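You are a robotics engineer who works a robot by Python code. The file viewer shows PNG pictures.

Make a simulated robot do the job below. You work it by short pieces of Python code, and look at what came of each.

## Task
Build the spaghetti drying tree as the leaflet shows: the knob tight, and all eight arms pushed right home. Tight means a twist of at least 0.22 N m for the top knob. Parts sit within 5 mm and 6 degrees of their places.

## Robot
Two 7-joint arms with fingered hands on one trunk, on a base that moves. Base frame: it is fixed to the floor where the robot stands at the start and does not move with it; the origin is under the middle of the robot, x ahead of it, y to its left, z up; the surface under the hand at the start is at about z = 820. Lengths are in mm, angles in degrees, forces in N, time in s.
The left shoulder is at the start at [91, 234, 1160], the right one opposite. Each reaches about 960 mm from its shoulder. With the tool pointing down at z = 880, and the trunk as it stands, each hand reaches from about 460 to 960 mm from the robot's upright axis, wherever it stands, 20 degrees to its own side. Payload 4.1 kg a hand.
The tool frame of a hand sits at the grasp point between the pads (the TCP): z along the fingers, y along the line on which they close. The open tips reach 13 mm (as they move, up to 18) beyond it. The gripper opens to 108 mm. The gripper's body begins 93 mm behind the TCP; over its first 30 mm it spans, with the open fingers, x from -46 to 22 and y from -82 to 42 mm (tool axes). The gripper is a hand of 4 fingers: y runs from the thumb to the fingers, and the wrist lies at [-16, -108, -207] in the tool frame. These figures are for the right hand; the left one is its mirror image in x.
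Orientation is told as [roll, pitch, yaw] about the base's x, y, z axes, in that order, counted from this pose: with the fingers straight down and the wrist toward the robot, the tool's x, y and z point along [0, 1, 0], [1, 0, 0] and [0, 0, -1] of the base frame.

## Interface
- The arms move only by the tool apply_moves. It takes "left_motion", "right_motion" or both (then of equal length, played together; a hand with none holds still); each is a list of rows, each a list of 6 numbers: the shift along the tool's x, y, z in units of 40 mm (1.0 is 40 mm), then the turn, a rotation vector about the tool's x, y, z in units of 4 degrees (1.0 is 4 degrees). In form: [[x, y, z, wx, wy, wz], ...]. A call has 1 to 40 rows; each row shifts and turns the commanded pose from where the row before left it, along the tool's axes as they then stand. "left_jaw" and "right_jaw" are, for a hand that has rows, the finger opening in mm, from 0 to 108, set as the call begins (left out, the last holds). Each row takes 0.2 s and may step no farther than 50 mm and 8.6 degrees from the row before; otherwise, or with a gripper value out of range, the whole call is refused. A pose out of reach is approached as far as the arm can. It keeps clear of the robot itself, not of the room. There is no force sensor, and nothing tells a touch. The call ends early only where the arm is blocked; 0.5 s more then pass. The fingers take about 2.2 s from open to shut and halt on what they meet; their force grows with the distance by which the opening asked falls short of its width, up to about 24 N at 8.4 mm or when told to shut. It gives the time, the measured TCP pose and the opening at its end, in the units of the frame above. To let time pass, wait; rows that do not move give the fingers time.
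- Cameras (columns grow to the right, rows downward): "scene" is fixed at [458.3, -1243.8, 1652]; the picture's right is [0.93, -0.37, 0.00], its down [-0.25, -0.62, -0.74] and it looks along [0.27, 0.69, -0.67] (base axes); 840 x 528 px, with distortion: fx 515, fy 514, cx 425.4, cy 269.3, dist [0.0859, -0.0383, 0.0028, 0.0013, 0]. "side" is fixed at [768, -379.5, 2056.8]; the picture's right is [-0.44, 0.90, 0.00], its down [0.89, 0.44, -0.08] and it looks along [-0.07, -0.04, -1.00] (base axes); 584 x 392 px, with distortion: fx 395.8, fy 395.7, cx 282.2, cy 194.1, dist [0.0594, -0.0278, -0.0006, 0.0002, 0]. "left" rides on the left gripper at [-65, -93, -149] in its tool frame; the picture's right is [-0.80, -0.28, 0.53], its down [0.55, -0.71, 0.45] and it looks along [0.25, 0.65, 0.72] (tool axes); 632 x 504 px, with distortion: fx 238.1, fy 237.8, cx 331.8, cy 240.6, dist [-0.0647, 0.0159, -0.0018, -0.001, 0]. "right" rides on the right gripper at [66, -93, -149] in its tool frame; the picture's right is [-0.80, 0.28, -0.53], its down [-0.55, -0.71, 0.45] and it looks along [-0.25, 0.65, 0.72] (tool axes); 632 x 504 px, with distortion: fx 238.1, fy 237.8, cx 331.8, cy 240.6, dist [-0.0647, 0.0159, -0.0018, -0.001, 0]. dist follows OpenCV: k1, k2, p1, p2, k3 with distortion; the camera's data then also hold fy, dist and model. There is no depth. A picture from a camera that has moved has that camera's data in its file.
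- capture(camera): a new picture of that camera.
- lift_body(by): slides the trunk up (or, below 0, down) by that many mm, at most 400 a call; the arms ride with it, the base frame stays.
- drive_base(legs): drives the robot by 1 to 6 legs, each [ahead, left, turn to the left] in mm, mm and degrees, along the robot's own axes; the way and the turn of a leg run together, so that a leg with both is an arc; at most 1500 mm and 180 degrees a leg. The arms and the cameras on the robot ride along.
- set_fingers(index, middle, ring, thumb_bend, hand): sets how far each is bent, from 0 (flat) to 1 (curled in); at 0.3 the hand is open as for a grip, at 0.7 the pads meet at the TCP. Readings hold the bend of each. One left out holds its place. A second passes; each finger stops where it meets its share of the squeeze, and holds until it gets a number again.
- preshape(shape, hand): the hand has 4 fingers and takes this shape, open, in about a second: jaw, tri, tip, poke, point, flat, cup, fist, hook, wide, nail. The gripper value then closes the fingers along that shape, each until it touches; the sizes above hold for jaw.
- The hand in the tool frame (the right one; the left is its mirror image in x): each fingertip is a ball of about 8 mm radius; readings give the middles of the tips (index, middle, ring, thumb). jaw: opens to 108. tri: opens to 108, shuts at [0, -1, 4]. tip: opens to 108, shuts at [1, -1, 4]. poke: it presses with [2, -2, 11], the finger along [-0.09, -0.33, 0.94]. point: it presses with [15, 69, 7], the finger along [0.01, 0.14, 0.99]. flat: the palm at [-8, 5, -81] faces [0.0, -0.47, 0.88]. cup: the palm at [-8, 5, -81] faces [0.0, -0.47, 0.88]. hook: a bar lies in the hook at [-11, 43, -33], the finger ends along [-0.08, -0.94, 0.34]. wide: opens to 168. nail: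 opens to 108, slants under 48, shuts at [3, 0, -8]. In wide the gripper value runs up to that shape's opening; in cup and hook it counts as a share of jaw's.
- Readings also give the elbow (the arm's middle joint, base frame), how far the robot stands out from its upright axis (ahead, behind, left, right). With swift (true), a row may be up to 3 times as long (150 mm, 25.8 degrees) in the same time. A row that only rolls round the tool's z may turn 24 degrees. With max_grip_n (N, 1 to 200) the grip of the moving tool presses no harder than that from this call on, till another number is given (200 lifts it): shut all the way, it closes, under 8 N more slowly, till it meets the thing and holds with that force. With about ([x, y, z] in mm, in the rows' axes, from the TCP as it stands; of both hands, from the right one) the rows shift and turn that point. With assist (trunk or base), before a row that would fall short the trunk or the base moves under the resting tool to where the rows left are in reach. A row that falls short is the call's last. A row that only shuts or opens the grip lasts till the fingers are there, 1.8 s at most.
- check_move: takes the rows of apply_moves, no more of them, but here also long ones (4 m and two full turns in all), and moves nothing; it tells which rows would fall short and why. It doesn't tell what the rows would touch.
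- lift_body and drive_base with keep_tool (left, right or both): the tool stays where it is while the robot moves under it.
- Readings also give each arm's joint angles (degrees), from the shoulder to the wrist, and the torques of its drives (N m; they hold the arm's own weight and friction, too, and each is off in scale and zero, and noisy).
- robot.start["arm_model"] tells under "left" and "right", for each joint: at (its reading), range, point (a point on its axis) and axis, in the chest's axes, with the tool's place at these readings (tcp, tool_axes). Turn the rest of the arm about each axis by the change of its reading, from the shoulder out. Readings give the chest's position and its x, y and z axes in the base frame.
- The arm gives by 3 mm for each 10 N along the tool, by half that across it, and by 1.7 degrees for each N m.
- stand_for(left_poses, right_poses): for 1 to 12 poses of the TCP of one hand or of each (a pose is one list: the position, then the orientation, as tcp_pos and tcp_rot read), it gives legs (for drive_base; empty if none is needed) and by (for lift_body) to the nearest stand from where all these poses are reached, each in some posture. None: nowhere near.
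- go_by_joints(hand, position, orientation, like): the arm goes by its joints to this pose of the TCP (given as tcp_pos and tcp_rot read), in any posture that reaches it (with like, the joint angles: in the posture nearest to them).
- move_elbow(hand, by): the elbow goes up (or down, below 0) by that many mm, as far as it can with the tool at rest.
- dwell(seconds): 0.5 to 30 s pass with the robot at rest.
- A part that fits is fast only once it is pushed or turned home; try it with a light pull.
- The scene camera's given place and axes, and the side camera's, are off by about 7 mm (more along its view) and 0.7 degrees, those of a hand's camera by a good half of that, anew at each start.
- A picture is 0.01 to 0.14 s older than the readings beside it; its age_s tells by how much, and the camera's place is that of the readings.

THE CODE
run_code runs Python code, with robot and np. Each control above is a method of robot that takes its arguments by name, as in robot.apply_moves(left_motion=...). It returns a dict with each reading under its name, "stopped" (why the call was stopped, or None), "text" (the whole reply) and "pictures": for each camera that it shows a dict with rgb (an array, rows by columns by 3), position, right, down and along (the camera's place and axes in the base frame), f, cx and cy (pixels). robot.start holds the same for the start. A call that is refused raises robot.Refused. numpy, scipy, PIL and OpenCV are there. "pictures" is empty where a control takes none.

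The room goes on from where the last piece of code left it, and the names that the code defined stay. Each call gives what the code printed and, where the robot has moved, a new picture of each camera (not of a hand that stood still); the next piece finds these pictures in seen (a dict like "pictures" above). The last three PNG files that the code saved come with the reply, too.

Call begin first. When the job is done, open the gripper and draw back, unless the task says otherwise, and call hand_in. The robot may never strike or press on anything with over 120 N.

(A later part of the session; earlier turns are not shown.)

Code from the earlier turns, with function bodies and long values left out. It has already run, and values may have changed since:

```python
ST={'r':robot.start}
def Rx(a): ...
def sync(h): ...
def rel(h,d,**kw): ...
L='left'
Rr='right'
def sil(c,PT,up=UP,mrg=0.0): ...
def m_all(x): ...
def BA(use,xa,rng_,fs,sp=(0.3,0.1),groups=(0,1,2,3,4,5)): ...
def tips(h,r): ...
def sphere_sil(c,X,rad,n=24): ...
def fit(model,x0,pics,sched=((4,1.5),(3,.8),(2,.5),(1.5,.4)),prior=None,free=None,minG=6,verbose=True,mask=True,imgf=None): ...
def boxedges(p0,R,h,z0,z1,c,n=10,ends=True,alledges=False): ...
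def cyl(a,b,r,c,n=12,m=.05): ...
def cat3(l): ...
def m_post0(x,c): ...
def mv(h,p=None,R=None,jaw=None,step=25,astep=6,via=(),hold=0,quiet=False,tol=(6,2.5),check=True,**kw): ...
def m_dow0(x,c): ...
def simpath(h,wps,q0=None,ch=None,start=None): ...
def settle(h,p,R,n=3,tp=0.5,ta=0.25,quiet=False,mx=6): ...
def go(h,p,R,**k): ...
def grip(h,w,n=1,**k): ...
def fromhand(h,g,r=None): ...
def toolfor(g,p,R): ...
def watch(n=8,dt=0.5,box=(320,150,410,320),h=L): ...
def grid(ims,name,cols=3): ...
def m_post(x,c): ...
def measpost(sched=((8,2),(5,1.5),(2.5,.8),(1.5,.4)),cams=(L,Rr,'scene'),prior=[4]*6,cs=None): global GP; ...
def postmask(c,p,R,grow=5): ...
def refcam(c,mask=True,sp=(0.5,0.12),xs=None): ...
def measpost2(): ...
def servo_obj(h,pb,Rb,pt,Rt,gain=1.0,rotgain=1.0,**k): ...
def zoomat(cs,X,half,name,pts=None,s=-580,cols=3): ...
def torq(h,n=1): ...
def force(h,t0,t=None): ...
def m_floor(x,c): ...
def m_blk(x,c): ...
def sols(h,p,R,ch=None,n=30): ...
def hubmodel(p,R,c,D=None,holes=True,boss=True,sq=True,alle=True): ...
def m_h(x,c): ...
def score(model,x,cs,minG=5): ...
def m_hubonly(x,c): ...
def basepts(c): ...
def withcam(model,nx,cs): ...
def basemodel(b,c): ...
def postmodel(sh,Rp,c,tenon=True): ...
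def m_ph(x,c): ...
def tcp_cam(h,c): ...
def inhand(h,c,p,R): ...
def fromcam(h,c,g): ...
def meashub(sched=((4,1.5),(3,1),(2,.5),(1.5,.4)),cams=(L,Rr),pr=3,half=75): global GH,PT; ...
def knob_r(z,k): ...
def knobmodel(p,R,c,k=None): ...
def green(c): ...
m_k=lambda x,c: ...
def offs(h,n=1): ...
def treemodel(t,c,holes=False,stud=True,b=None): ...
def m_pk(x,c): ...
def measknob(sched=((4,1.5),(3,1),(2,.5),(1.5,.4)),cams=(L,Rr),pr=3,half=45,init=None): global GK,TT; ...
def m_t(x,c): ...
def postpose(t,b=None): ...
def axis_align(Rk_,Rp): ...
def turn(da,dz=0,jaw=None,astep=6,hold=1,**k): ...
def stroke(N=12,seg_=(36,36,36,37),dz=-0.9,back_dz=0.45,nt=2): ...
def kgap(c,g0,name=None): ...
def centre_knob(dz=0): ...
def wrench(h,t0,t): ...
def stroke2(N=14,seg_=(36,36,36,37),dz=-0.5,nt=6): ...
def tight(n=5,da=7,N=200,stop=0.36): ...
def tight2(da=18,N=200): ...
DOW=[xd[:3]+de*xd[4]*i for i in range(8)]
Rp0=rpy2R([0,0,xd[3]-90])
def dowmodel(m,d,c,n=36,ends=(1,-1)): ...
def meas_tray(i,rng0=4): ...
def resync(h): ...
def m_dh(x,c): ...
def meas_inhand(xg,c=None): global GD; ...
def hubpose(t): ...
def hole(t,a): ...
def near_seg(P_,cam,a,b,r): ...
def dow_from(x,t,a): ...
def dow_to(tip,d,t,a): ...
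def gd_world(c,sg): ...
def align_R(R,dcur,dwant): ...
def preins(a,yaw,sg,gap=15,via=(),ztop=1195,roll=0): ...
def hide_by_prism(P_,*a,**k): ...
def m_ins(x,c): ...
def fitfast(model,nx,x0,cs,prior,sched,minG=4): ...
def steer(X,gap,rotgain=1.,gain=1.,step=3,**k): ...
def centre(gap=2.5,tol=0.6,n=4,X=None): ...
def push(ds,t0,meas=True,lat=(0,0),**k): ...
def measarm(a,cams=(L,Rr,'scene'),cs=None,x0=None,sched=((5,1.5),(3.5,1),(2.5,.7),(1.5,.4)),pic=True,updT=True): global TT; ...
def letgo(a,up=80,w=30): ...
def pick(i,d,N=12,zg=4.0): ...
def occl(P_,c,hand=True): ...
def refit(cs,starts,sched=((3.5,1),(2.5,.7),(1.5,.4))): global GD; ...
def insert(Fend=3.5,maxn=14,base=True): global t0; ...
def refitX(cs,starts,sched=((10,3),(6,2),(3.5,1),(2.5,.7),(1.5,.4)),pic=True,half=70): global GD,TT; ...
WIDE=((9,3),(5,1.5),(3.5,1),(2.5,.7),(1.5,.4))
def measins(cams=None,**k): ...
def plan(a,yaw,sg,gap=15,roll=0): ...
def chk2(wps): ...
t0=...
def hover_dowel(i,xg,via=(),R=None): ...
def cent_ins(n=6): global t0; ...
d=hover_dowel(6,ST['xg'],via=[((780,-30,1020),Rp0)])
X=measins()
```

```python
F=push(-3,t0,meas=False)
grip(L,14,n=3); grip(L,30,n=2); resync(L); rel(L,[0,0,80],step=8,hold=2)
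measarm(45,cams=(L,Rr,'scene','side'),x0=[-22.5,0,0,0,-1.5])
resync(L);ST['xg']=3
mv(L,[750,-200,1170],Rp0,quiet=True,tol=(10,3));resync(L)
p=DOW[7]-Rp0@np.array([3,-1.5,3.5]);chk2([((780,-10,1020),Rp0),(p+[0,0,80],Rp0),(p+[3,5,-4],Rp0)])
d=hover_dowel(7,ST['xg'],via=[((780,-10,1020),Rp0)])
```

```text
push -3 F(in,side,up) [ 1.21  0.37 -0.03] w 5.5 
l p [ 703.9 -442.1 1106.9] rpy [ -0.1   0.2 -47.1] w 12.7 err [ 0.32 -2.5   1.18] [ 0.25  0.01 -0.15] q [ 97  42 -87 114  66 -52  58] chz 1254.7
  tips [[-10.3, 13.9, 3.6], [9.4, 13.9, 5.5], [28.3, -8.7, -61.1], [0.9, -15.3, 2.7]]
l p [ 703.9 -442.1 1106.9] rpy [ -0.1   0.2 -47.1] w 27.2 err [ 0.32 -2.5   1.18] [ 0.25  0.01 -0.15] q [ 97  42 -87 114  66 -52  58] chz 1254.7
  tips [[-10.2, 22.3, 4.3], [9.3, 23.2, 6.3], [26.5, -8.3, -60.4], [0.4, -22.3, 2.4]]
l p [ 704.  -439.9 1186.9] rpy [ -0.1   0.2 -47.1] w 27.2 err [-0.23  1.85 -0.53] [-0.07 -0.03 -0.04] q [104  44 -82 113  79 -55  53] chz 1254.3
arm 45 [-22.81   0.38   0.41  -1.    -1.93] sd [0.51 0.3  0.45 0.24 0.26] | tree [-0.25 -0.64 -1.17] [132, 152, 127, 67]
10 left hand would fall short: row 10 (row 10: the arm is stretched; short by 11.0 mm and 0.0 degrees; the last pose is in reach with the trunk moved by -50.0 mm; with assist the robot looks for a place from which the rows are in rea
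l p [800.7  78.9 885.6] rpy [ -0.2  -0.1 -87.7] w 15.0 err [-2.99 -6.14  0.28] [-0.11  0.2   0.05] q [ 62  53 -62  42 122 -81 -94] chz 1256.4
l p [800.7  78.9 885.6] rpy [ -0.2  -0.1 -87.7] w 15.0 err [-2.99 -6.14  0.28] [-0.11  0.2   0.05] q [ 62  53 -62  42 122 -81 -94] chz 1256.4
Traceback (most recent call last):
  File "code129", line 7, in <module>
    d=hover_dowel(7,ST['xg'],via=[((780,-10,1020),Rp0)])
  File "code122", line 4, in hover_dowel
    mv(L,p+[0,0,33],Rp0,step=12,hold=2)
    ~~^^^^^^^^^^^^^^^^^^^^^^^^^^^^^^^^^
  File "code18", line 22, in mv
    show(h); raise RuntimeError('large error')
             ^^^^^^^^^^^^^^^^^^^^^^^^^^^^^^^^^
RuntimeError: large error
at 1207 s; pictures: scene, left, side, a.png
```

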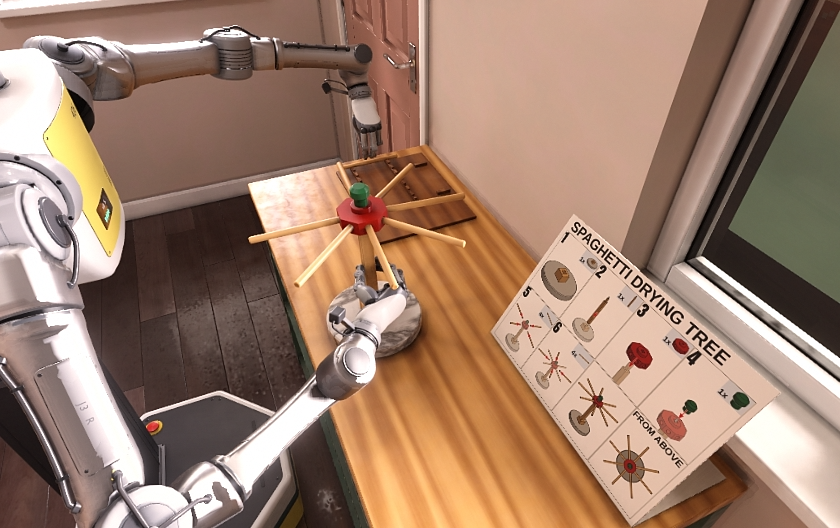

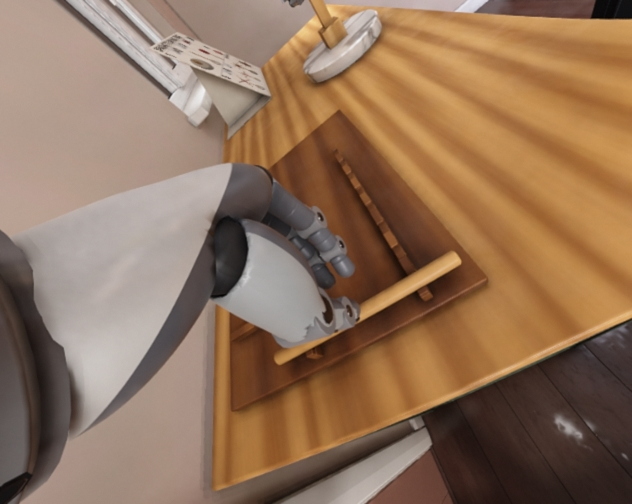

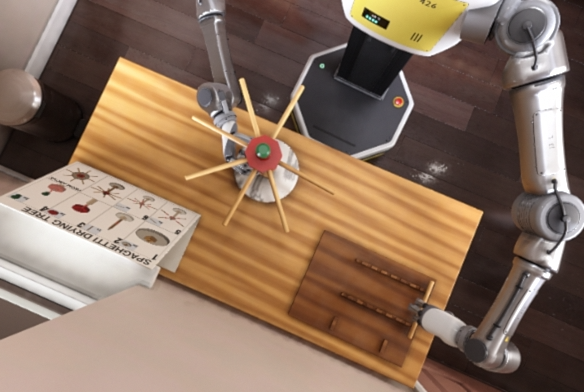

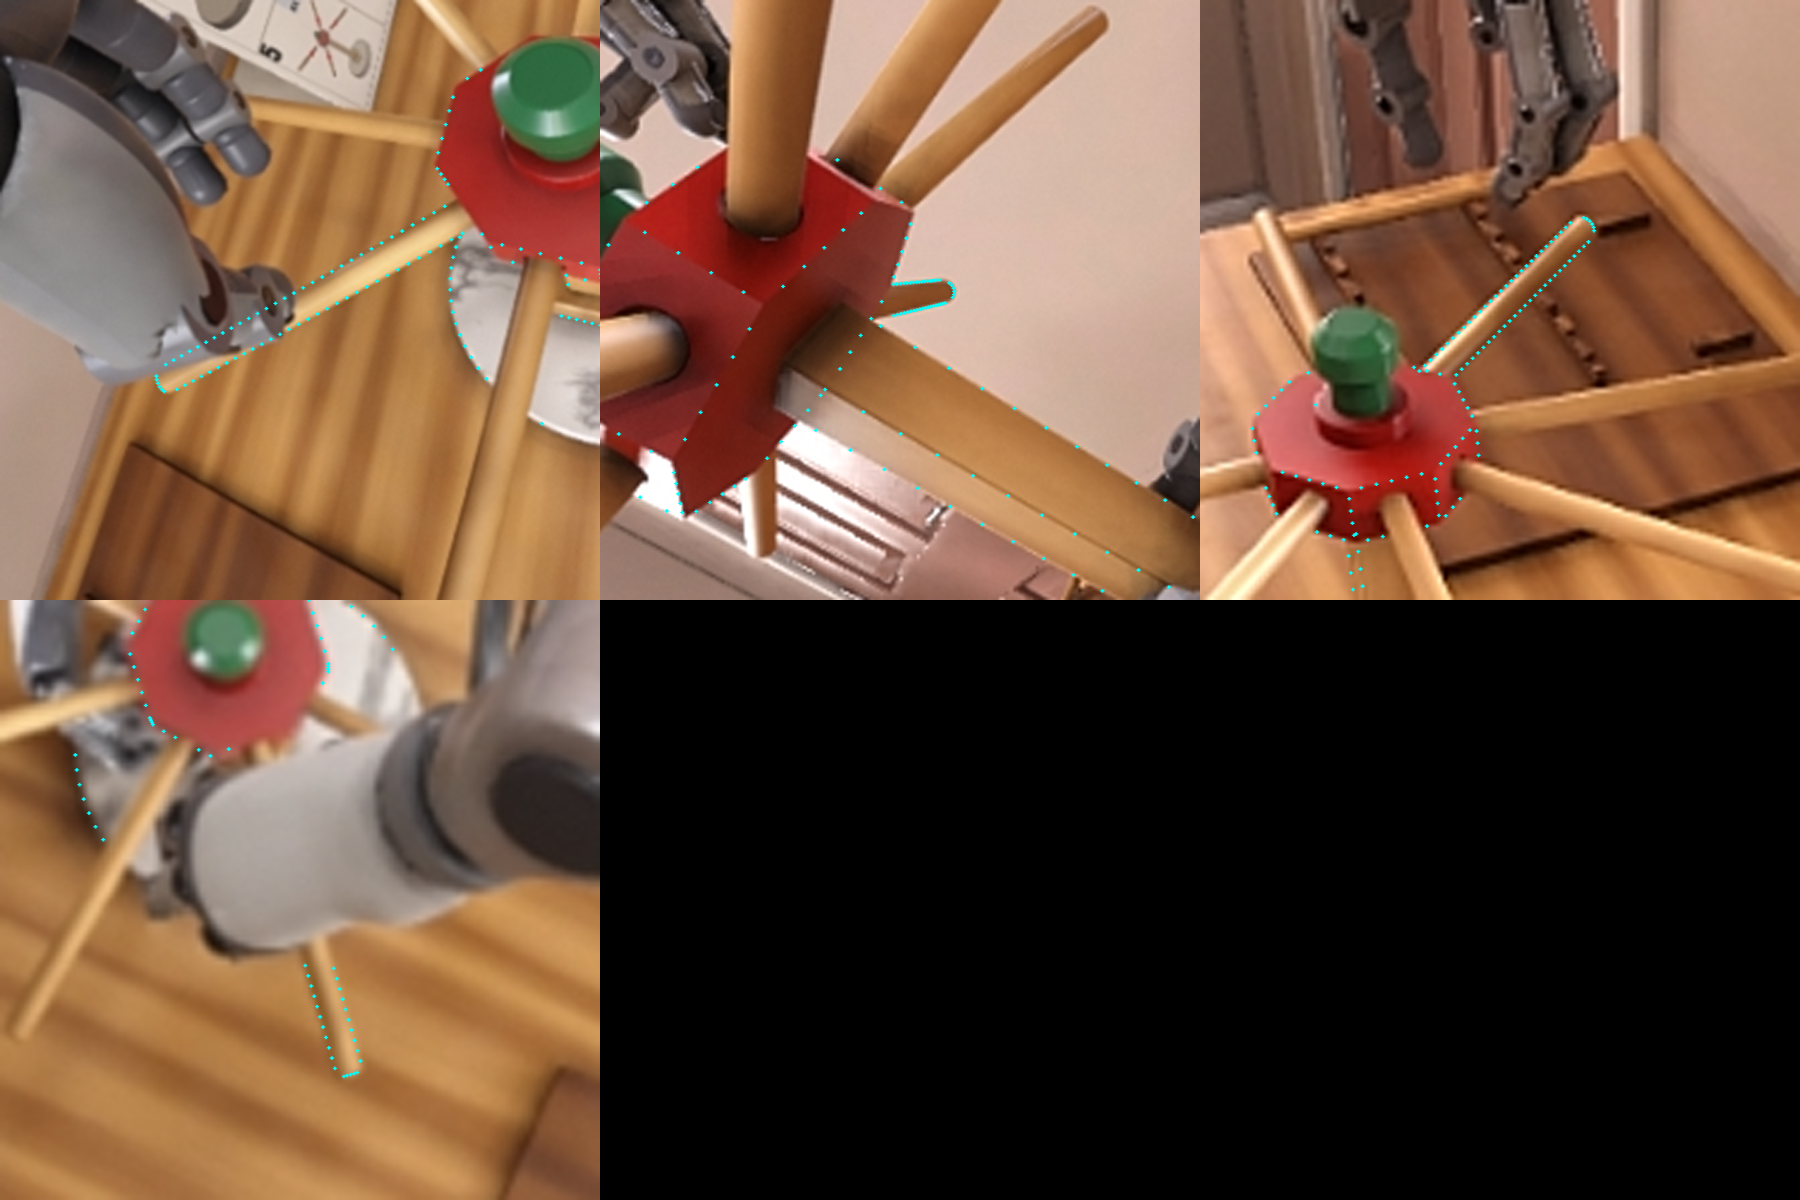

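```python
Rp00=Rp0.copy();Rp0=Rp00@Rx(12)
sync(L);resync(L)
p=DOW[7]-Rp0@np.array([3,-1.5,3.5]);chk2([(p+[0,0,36],Rp0),(p+[4,6,-5],Rp0)])
mv(L,p+[0,0,35],Rp0,jaw=28,step=10,astep=3,hold=3,tol=(9,3));resync(L)
m_,c=meas_tray(7);d=m_-Rp0@np.array([ST['xg'],-1.5,3.5])-tcp_cam(L,c)[0];print(d)
```

```text
3 every row is in reach
l p [805.3  84.2 887.1] rpy [  0.3  12.2 -87.8] w 26.8 err [ 1.58 -0.15  0.17] [ 0.21 -0.29 -0.11] q [ 66  56 -72  55 116 -72 -83] chz 1252.9
tray fit [-0.25  1.95 -0.07 -0.01  0.12 -0.04] 24
[ -0.31   1.27 -35.1 ]
at 1209 s; pictures: scene, left, side, a.png
```

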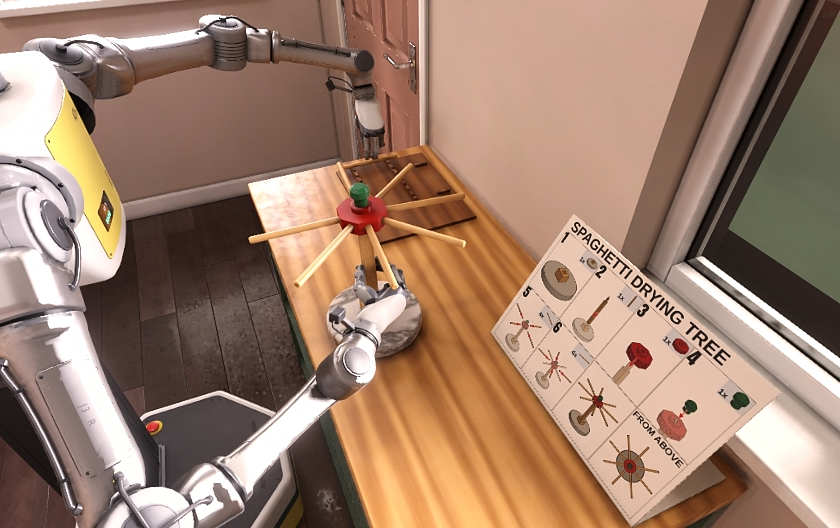

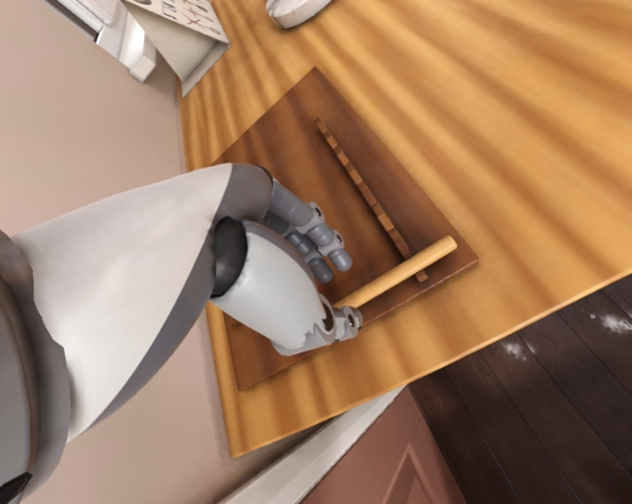

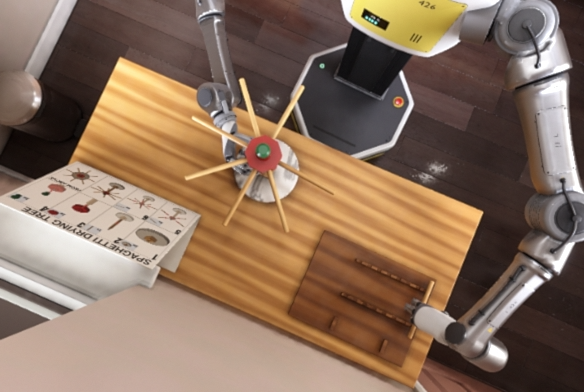

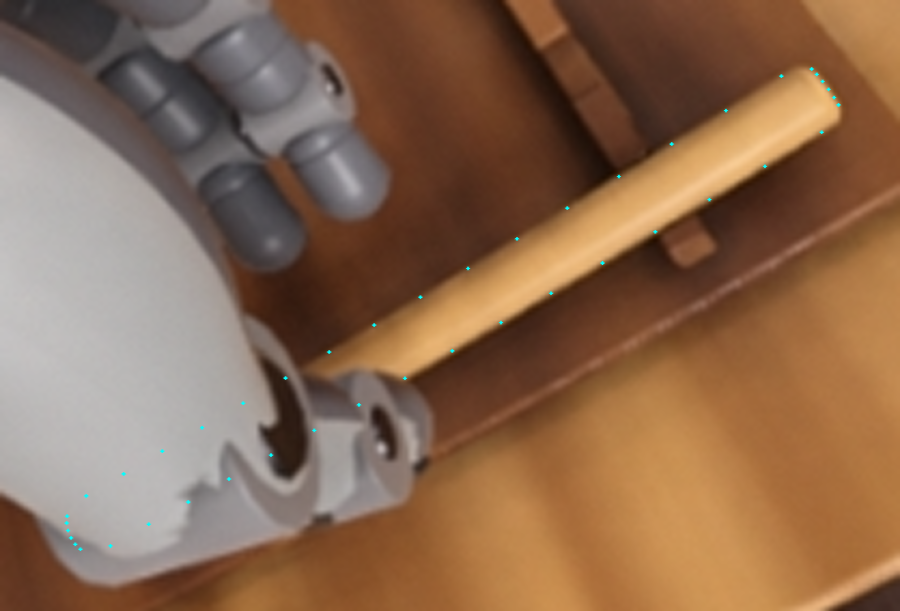

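```python
pick(7,d,zg=3.2,N=11)
```

```text
tray fit [ 0.52  1.98 -0.15 -0.1   0.12  0.15] 24
to go [ -0.52   0.75 -20.96]
then [-0.12 -0.83 -6.86]
F [-0.15 -0.    0.36] [ 0.08 -0.08  0.02]
res [0.68 0.37 0.14]
l p [803.7  86.  850.9] rpy [  0.   11.8 -88.1] w 5.9 err [ 0.02 -0.17 -0.83] [-0.2  -0.01 -0.35] q [ 63  53 -71  49 115 -72 -88] chz 1253.0
  tips [[-9.2, 12.0, 5.6], [9.3, 12.5, 5.6], [26.5, -6.2, -60.5], [0.1, -12.5, 3.9]]
tips [[-9.5, 11.2, 3.7], [8.7, 11.5, 5.3], [27.3, -4.2, -70.6], [0.2, -12.0, 3.8]] 5.4
inhand [ 3.07 -1.06  3.3  -1.62  1.59] score 39.4
at 1221 s; pictures: scene, left, side, a.png
```

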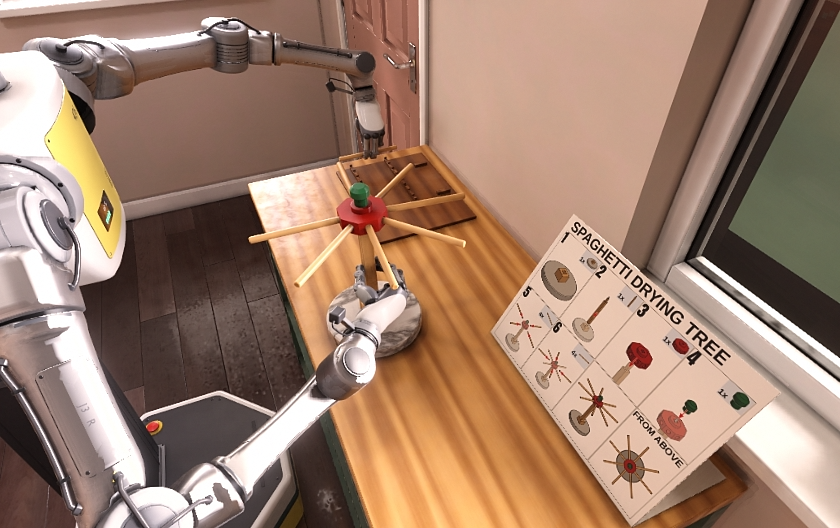

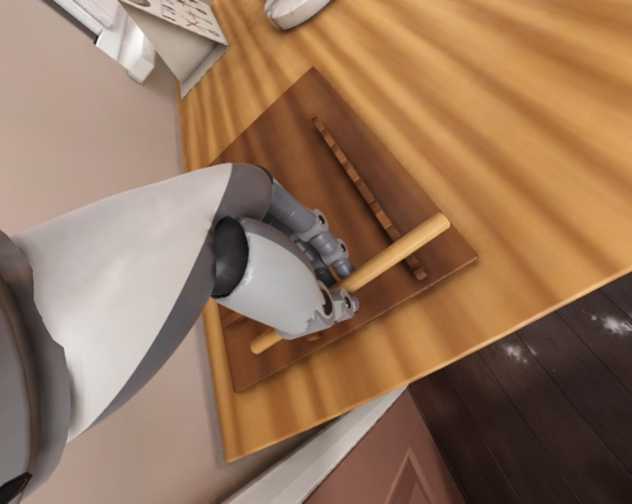

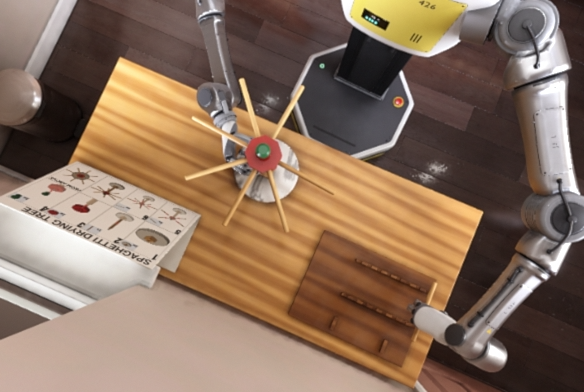

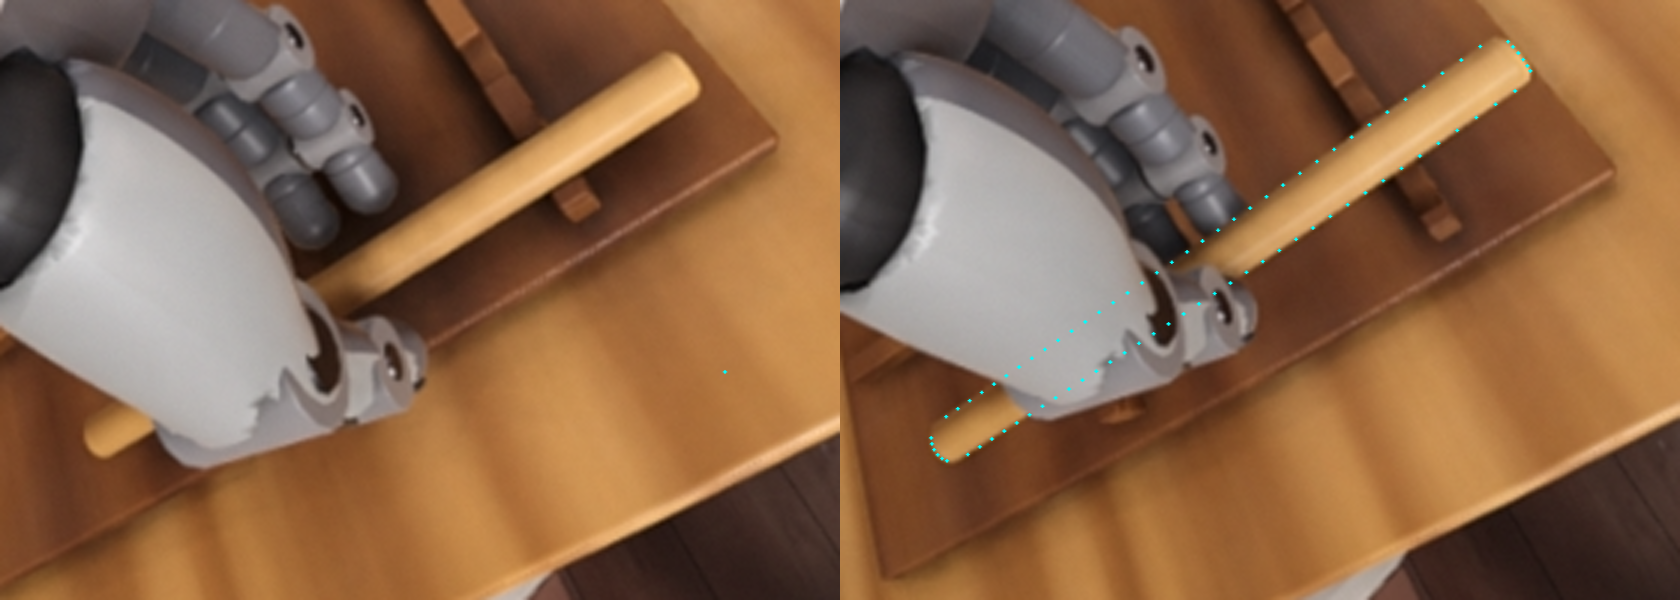

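```python
Rp0=Rp00.copy()
ST['cams']=(L,Rr,'scene','side');ST['sched']=WIDE
preins(135,-135,1,gap=15,ztop=1170)
X=measins()
```

```text
l p [ 527.9 -401.9 1103.4] rpy [   2.4    0.3 -138.3] w 5.7 err [-1.46 -2.09 -1.58] [ 0.1  -0.26 -0.22] q [ 87  42 -66 120 122 -66 -48] chz 1255.0
dowel [13.59 -2.5   2.87  1.84 -2.14] sd 0.31 | tree [-0.55 -0.46 -0.5 ] | inhand [ 3.48 -0.74  3.61 -4.48 -0.44] [195, 148, 128, 90]
at 1231 s; pictures: scene, left, side, a.png
```

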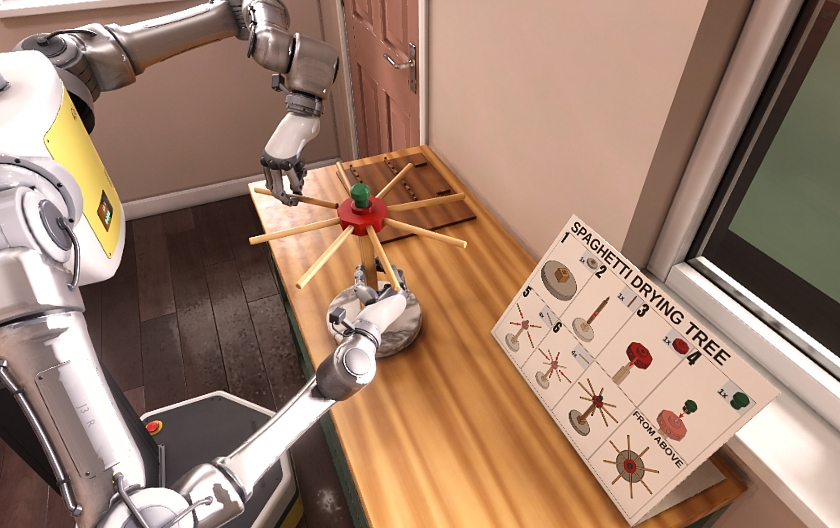

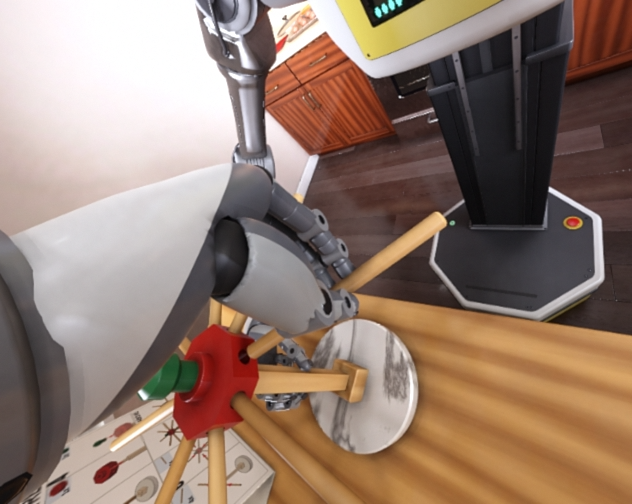

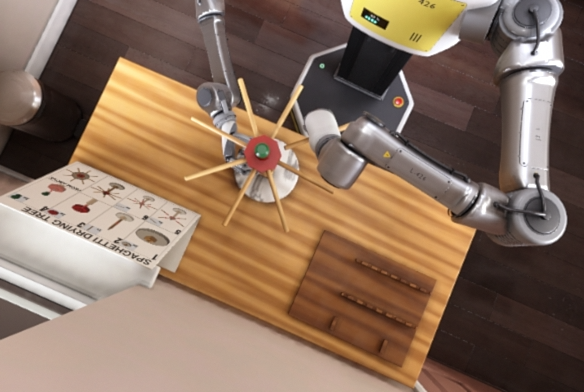

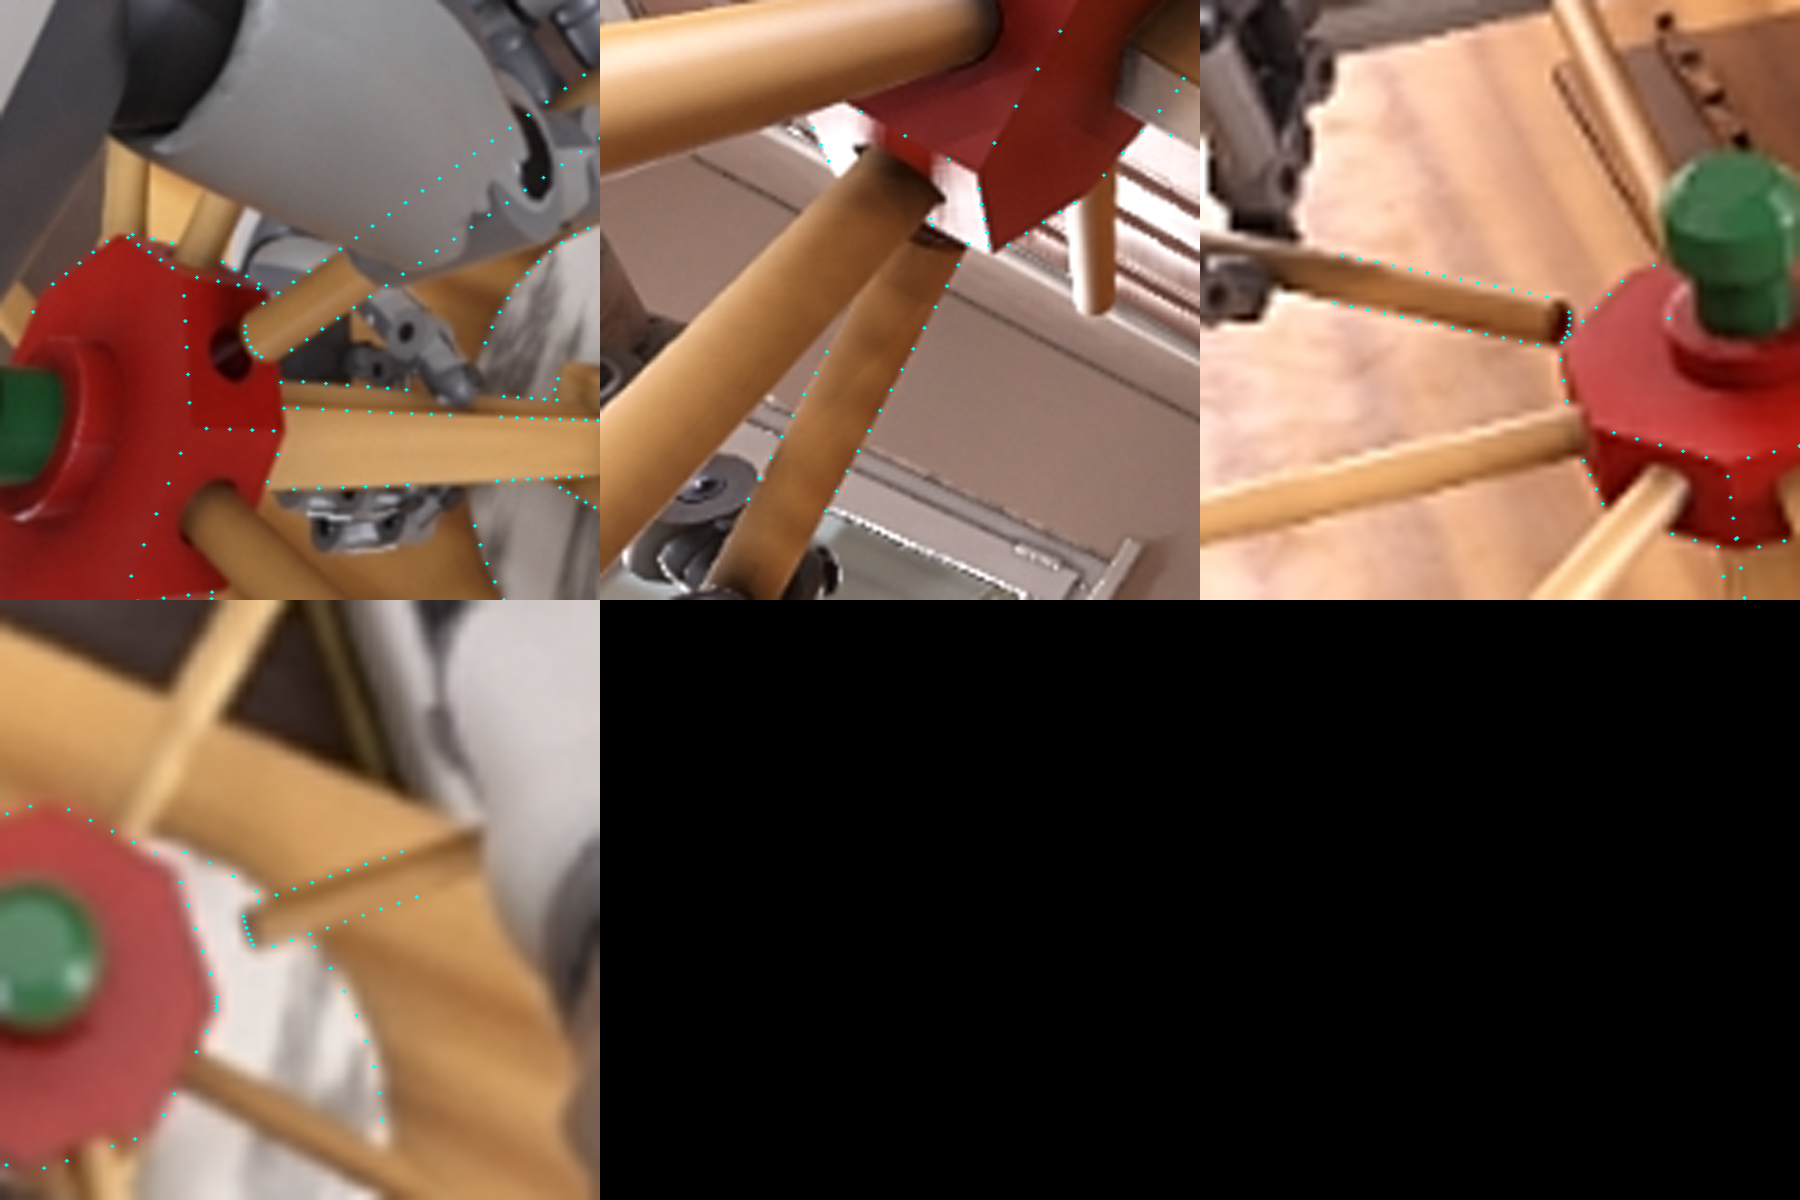

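```python
steer(X,8,rotgain=0.9); X=measins()
if max(abs(X[3:]))>1.3: steer(X,7,rotgain=0.8); X=measins()
ST['sched']=None
print(cent_ins())
```

```text
dowel [ 8.29  0.21 -0.4  -0.18  0.17] sd 0.31 | tree [-0.54 -0.47 -0.41] | inhand [ 3.06 -1.14  4.   -3.83  0.29] [175, 147, 123, 80]
dowel [ 1.41 -0.45 -0.86 -0.24  0.21] sd 0.31 | tree [-0.52 -0.48 -0.42] | inhand [ 2.69 -0.99  4.28 -3.64  0.33] [177, 149, 121, 76]
  push 5 F(in,side,up) [-0.03 -0.08 -0.01] w 6.3 dowel [-2.9  -0.06 -0.57 -0.04 -0.31] sd 0.32 | tree [-0.58 -0.42 -0.37] | inhand [ 2.97 -1.04  4.31 -3.93 -0.21] [164, 147, 117, 77]
  push 5 F(in,side,up) [-0.04 -0.12  0.11] w 6.5 dowel [-8.04 -0.18 -0.45 -0.05 -0.19] sd 0.32 | tree [-0.66 -0.46 -0.44] | inhand [ 2.7  -0.77  4.25 -3.83 -0.14] [155, 143, 116, 71]
  push 5 F(in,side,up) [-0.08 -0.24  0.69] w 6.0 dowel [-14.4   -0.27   0.05   0.03  -0.13] sd 0.39 | tree [-0.73 -0.45 -0.48] | inhand [ 2.91 -0.96  4.16 -3.9  -0.09] [147, 137, 113, 64]
  push 5 F(in,side,up) [-0.18  0.02  0.62] w 6.5 dowel [-18.06   0.63  -0.56  -0.03   0.04] sd 0.46 | tree [-0.61 -0.49 -0.38] | inhand [ 2.69 -0.81  4.11 -3.89  0.14] [137, 141, 116, 61]
  push 3 F(in,side,up) [-0.21 -0.12  0.65] w 5.9 dowel [-21.71   0.63  -0.41  -0.19  -0.47] sd 0.47 | tree [-0.64 -0.51 -0.4 ] | inhand [ 2.65 -0.81  4.31 -3.69 -0.41] [130, 138, 114, 62]
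  push 2 F(in,side,up) [ 0.36 -0.25  0.85] w 6.3 dowel [-22.5    0.66  -0.11  -0.39  -0.1 ] sd 0.48 | tree [-0.5  -0.35 -0.31] | inhand [ 2.62 -0.76  4.28 -3.68  0.13] [131, 137, 114, 63]
  push 2 F(in,side,up) [ 1.19 -0.19  0.7 ] w 5.9 dowel [-22.67   0.65  -0.22  -0.55  -1.07] sd 0.49 | tree [-0.2  -0.02 -0.24] | inhand [ 2.5  -0.72  4.18 -3.64 -0.34] [134, 143, 117, 62]
  push 2 F(in,side,up) [ 2.09 -0.25  0.54] w 6.5 dowel [-22.41   0.52   0.03  -0.66  -1.51] sd 0.49 | tree [ 0.09  0.22 -0.16] | inhand [ 2.45 -0.84  4.44 -3.62 -0.46] [131, 142, 114, 63]
  push 2 F(in,side,up) [ 2.96 -0.29  0.8 ] w 5.8 dowel [-22.64   0.53  -0.08  -0.91  -1.49] sd 0.48 | tree [ 0.42  0.5  -0.03] | inhand [ 2.68 -0.74  4.12 -3.44 -0.08] [135, 143, 115, 65]
  push 2 F(in,side,up) [4.51 0.04 0.17] w 5.9 dowel [-22.59   0.44   0.08  -0.36  -1.85] sd 0.50 | tree [ 0.85  0.93 -0.27] | inhand [ 2.2  -0.77  4.05 -3.67  0.13] [135, 144, 114, 66]
True
at 1259 s; pictures: scene, left, side, a.png
```

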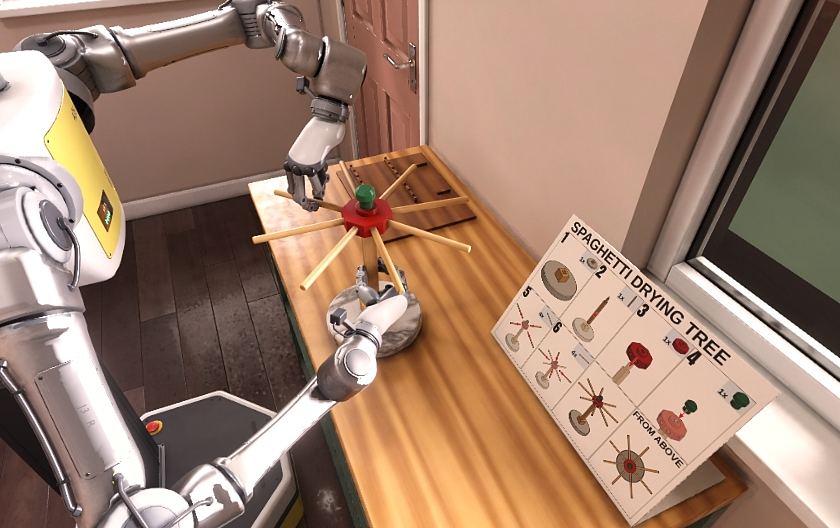

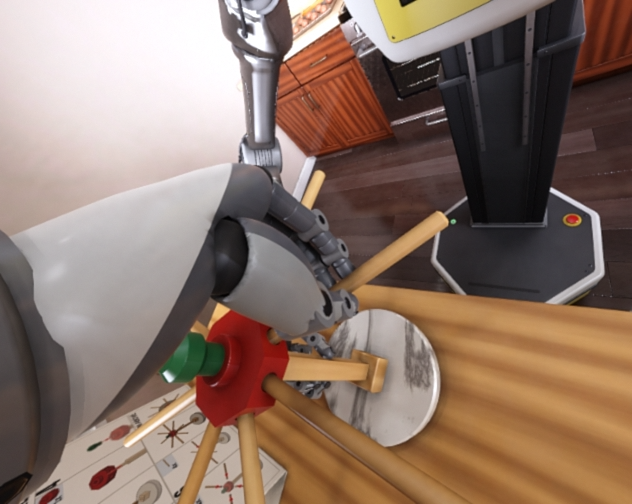

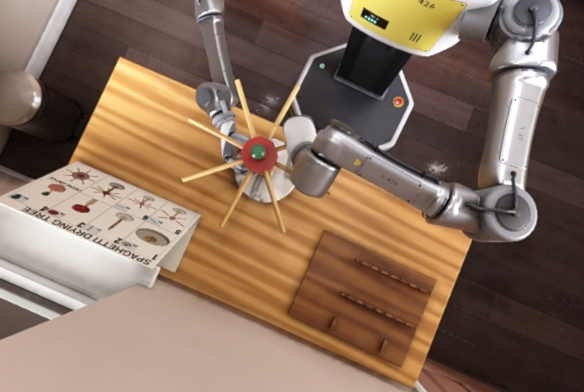

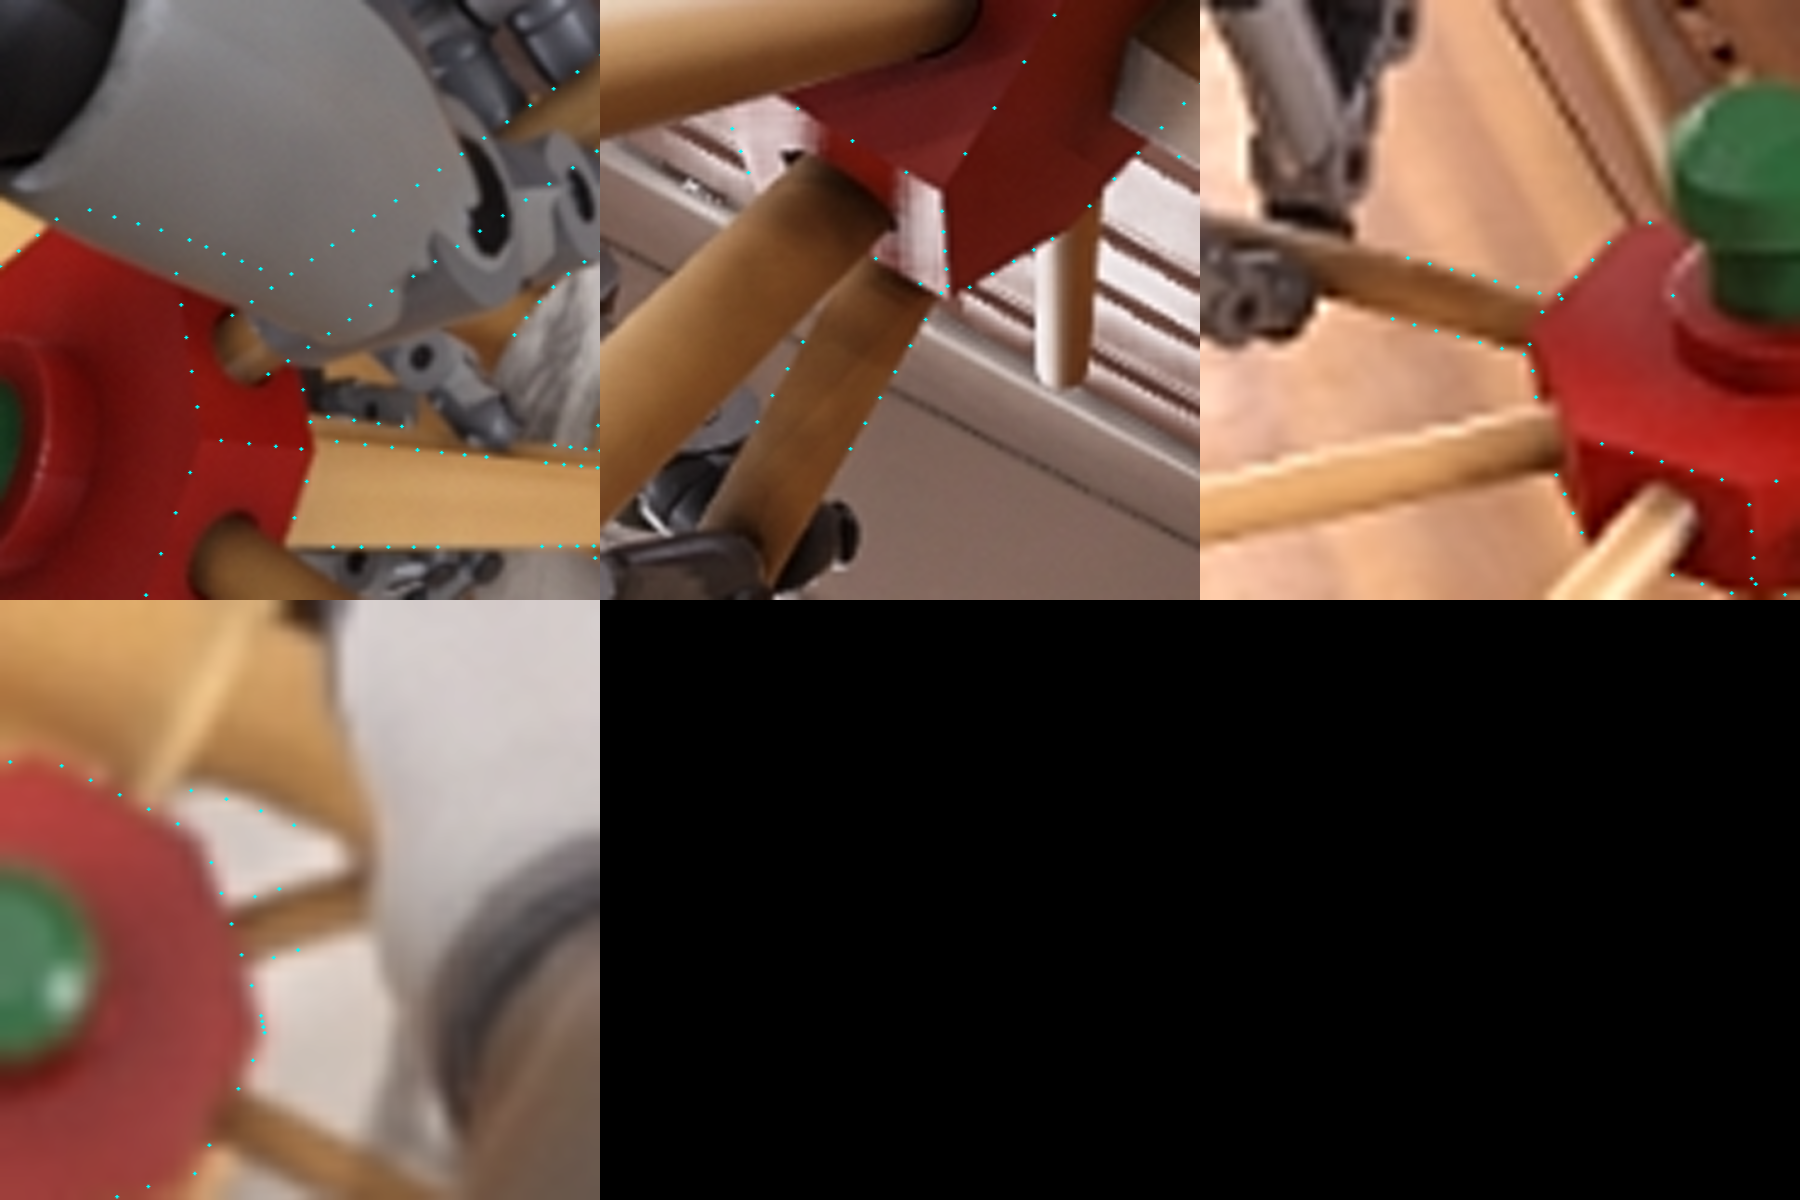

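```python
F=push(-3,t0,meas=False)
F=push(-2,t0)
grip(L,14,n=3); grip(L,30,n=2); resync(L); rel(L,[0,0,95],step=8,hold=2)
measarm(135,cams=(L,Rr,'scene','side'),x0=[-22.5,0,0,0,-1.5],sched=WIDE)
```

```text
push -3 F(in,side,up) [ 2.26 -0.19  0.83] w 6.2 
  push -2 F(in,side,up) [ 1.43 -0.17  0.77] w 5.9 dowel [-22.43   0.5    0.06  -0.68  -0.88] sd 0.49 | tree [-0.01  0.2  -0.39] | inhand [ 2.14 -0.74  4.45 -3.22  0.09] [134, 141, 116, 63]
l p [ 559.3 -429.4 1105.3] rpy [   0.8    0.2 -139.5] w 12.6 err [ 2.18 -1.39 -1.23] [-0.17 -0.47  0.22] q [ 88  36 -65 110 124 -71 -51] chz 1255.2
  tips [[-9.6, 14.2, 3.7], [8.6, 13.2, 3.7], [27.1, -7.9, -59.8], [-0.6, -14.5, 3.9]]
l p [ 559.3 -429.3 1105.3] rpy [   0.8    0.2 -139.5] w 30.6 err [ 2.18 -1.29 -1.23] [-0.17 -0.47  0.22] q [ 88  36 -65 110 124 -71 -51] chz 1255.1
  tips [[-8.6, 21.9, 4.0], [9.8, 22.2, 4.0], [27.1, -7.9, -59.8], [1.5, -23.1, 2.7]]
l p [ 556.4 -429.4 1199.3] rpy [   0.8    0.2 -139.5] w 30.6 err [-2.    0.07 -0.95] [-0.12 -0.04  0.02] q [ 95  38 -59 106 132 -77 -49] chz 1255.2
arm 135 [-22.68   0.19   0.26  -0.15  -1.87] sd [0.5  0.3  0.22 0.27 0.18] | tree [-0.46 -0.27 -0.82] [141, 165, 151, 62]
at 1270 s; pictures: scene, left, side, a.png
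```

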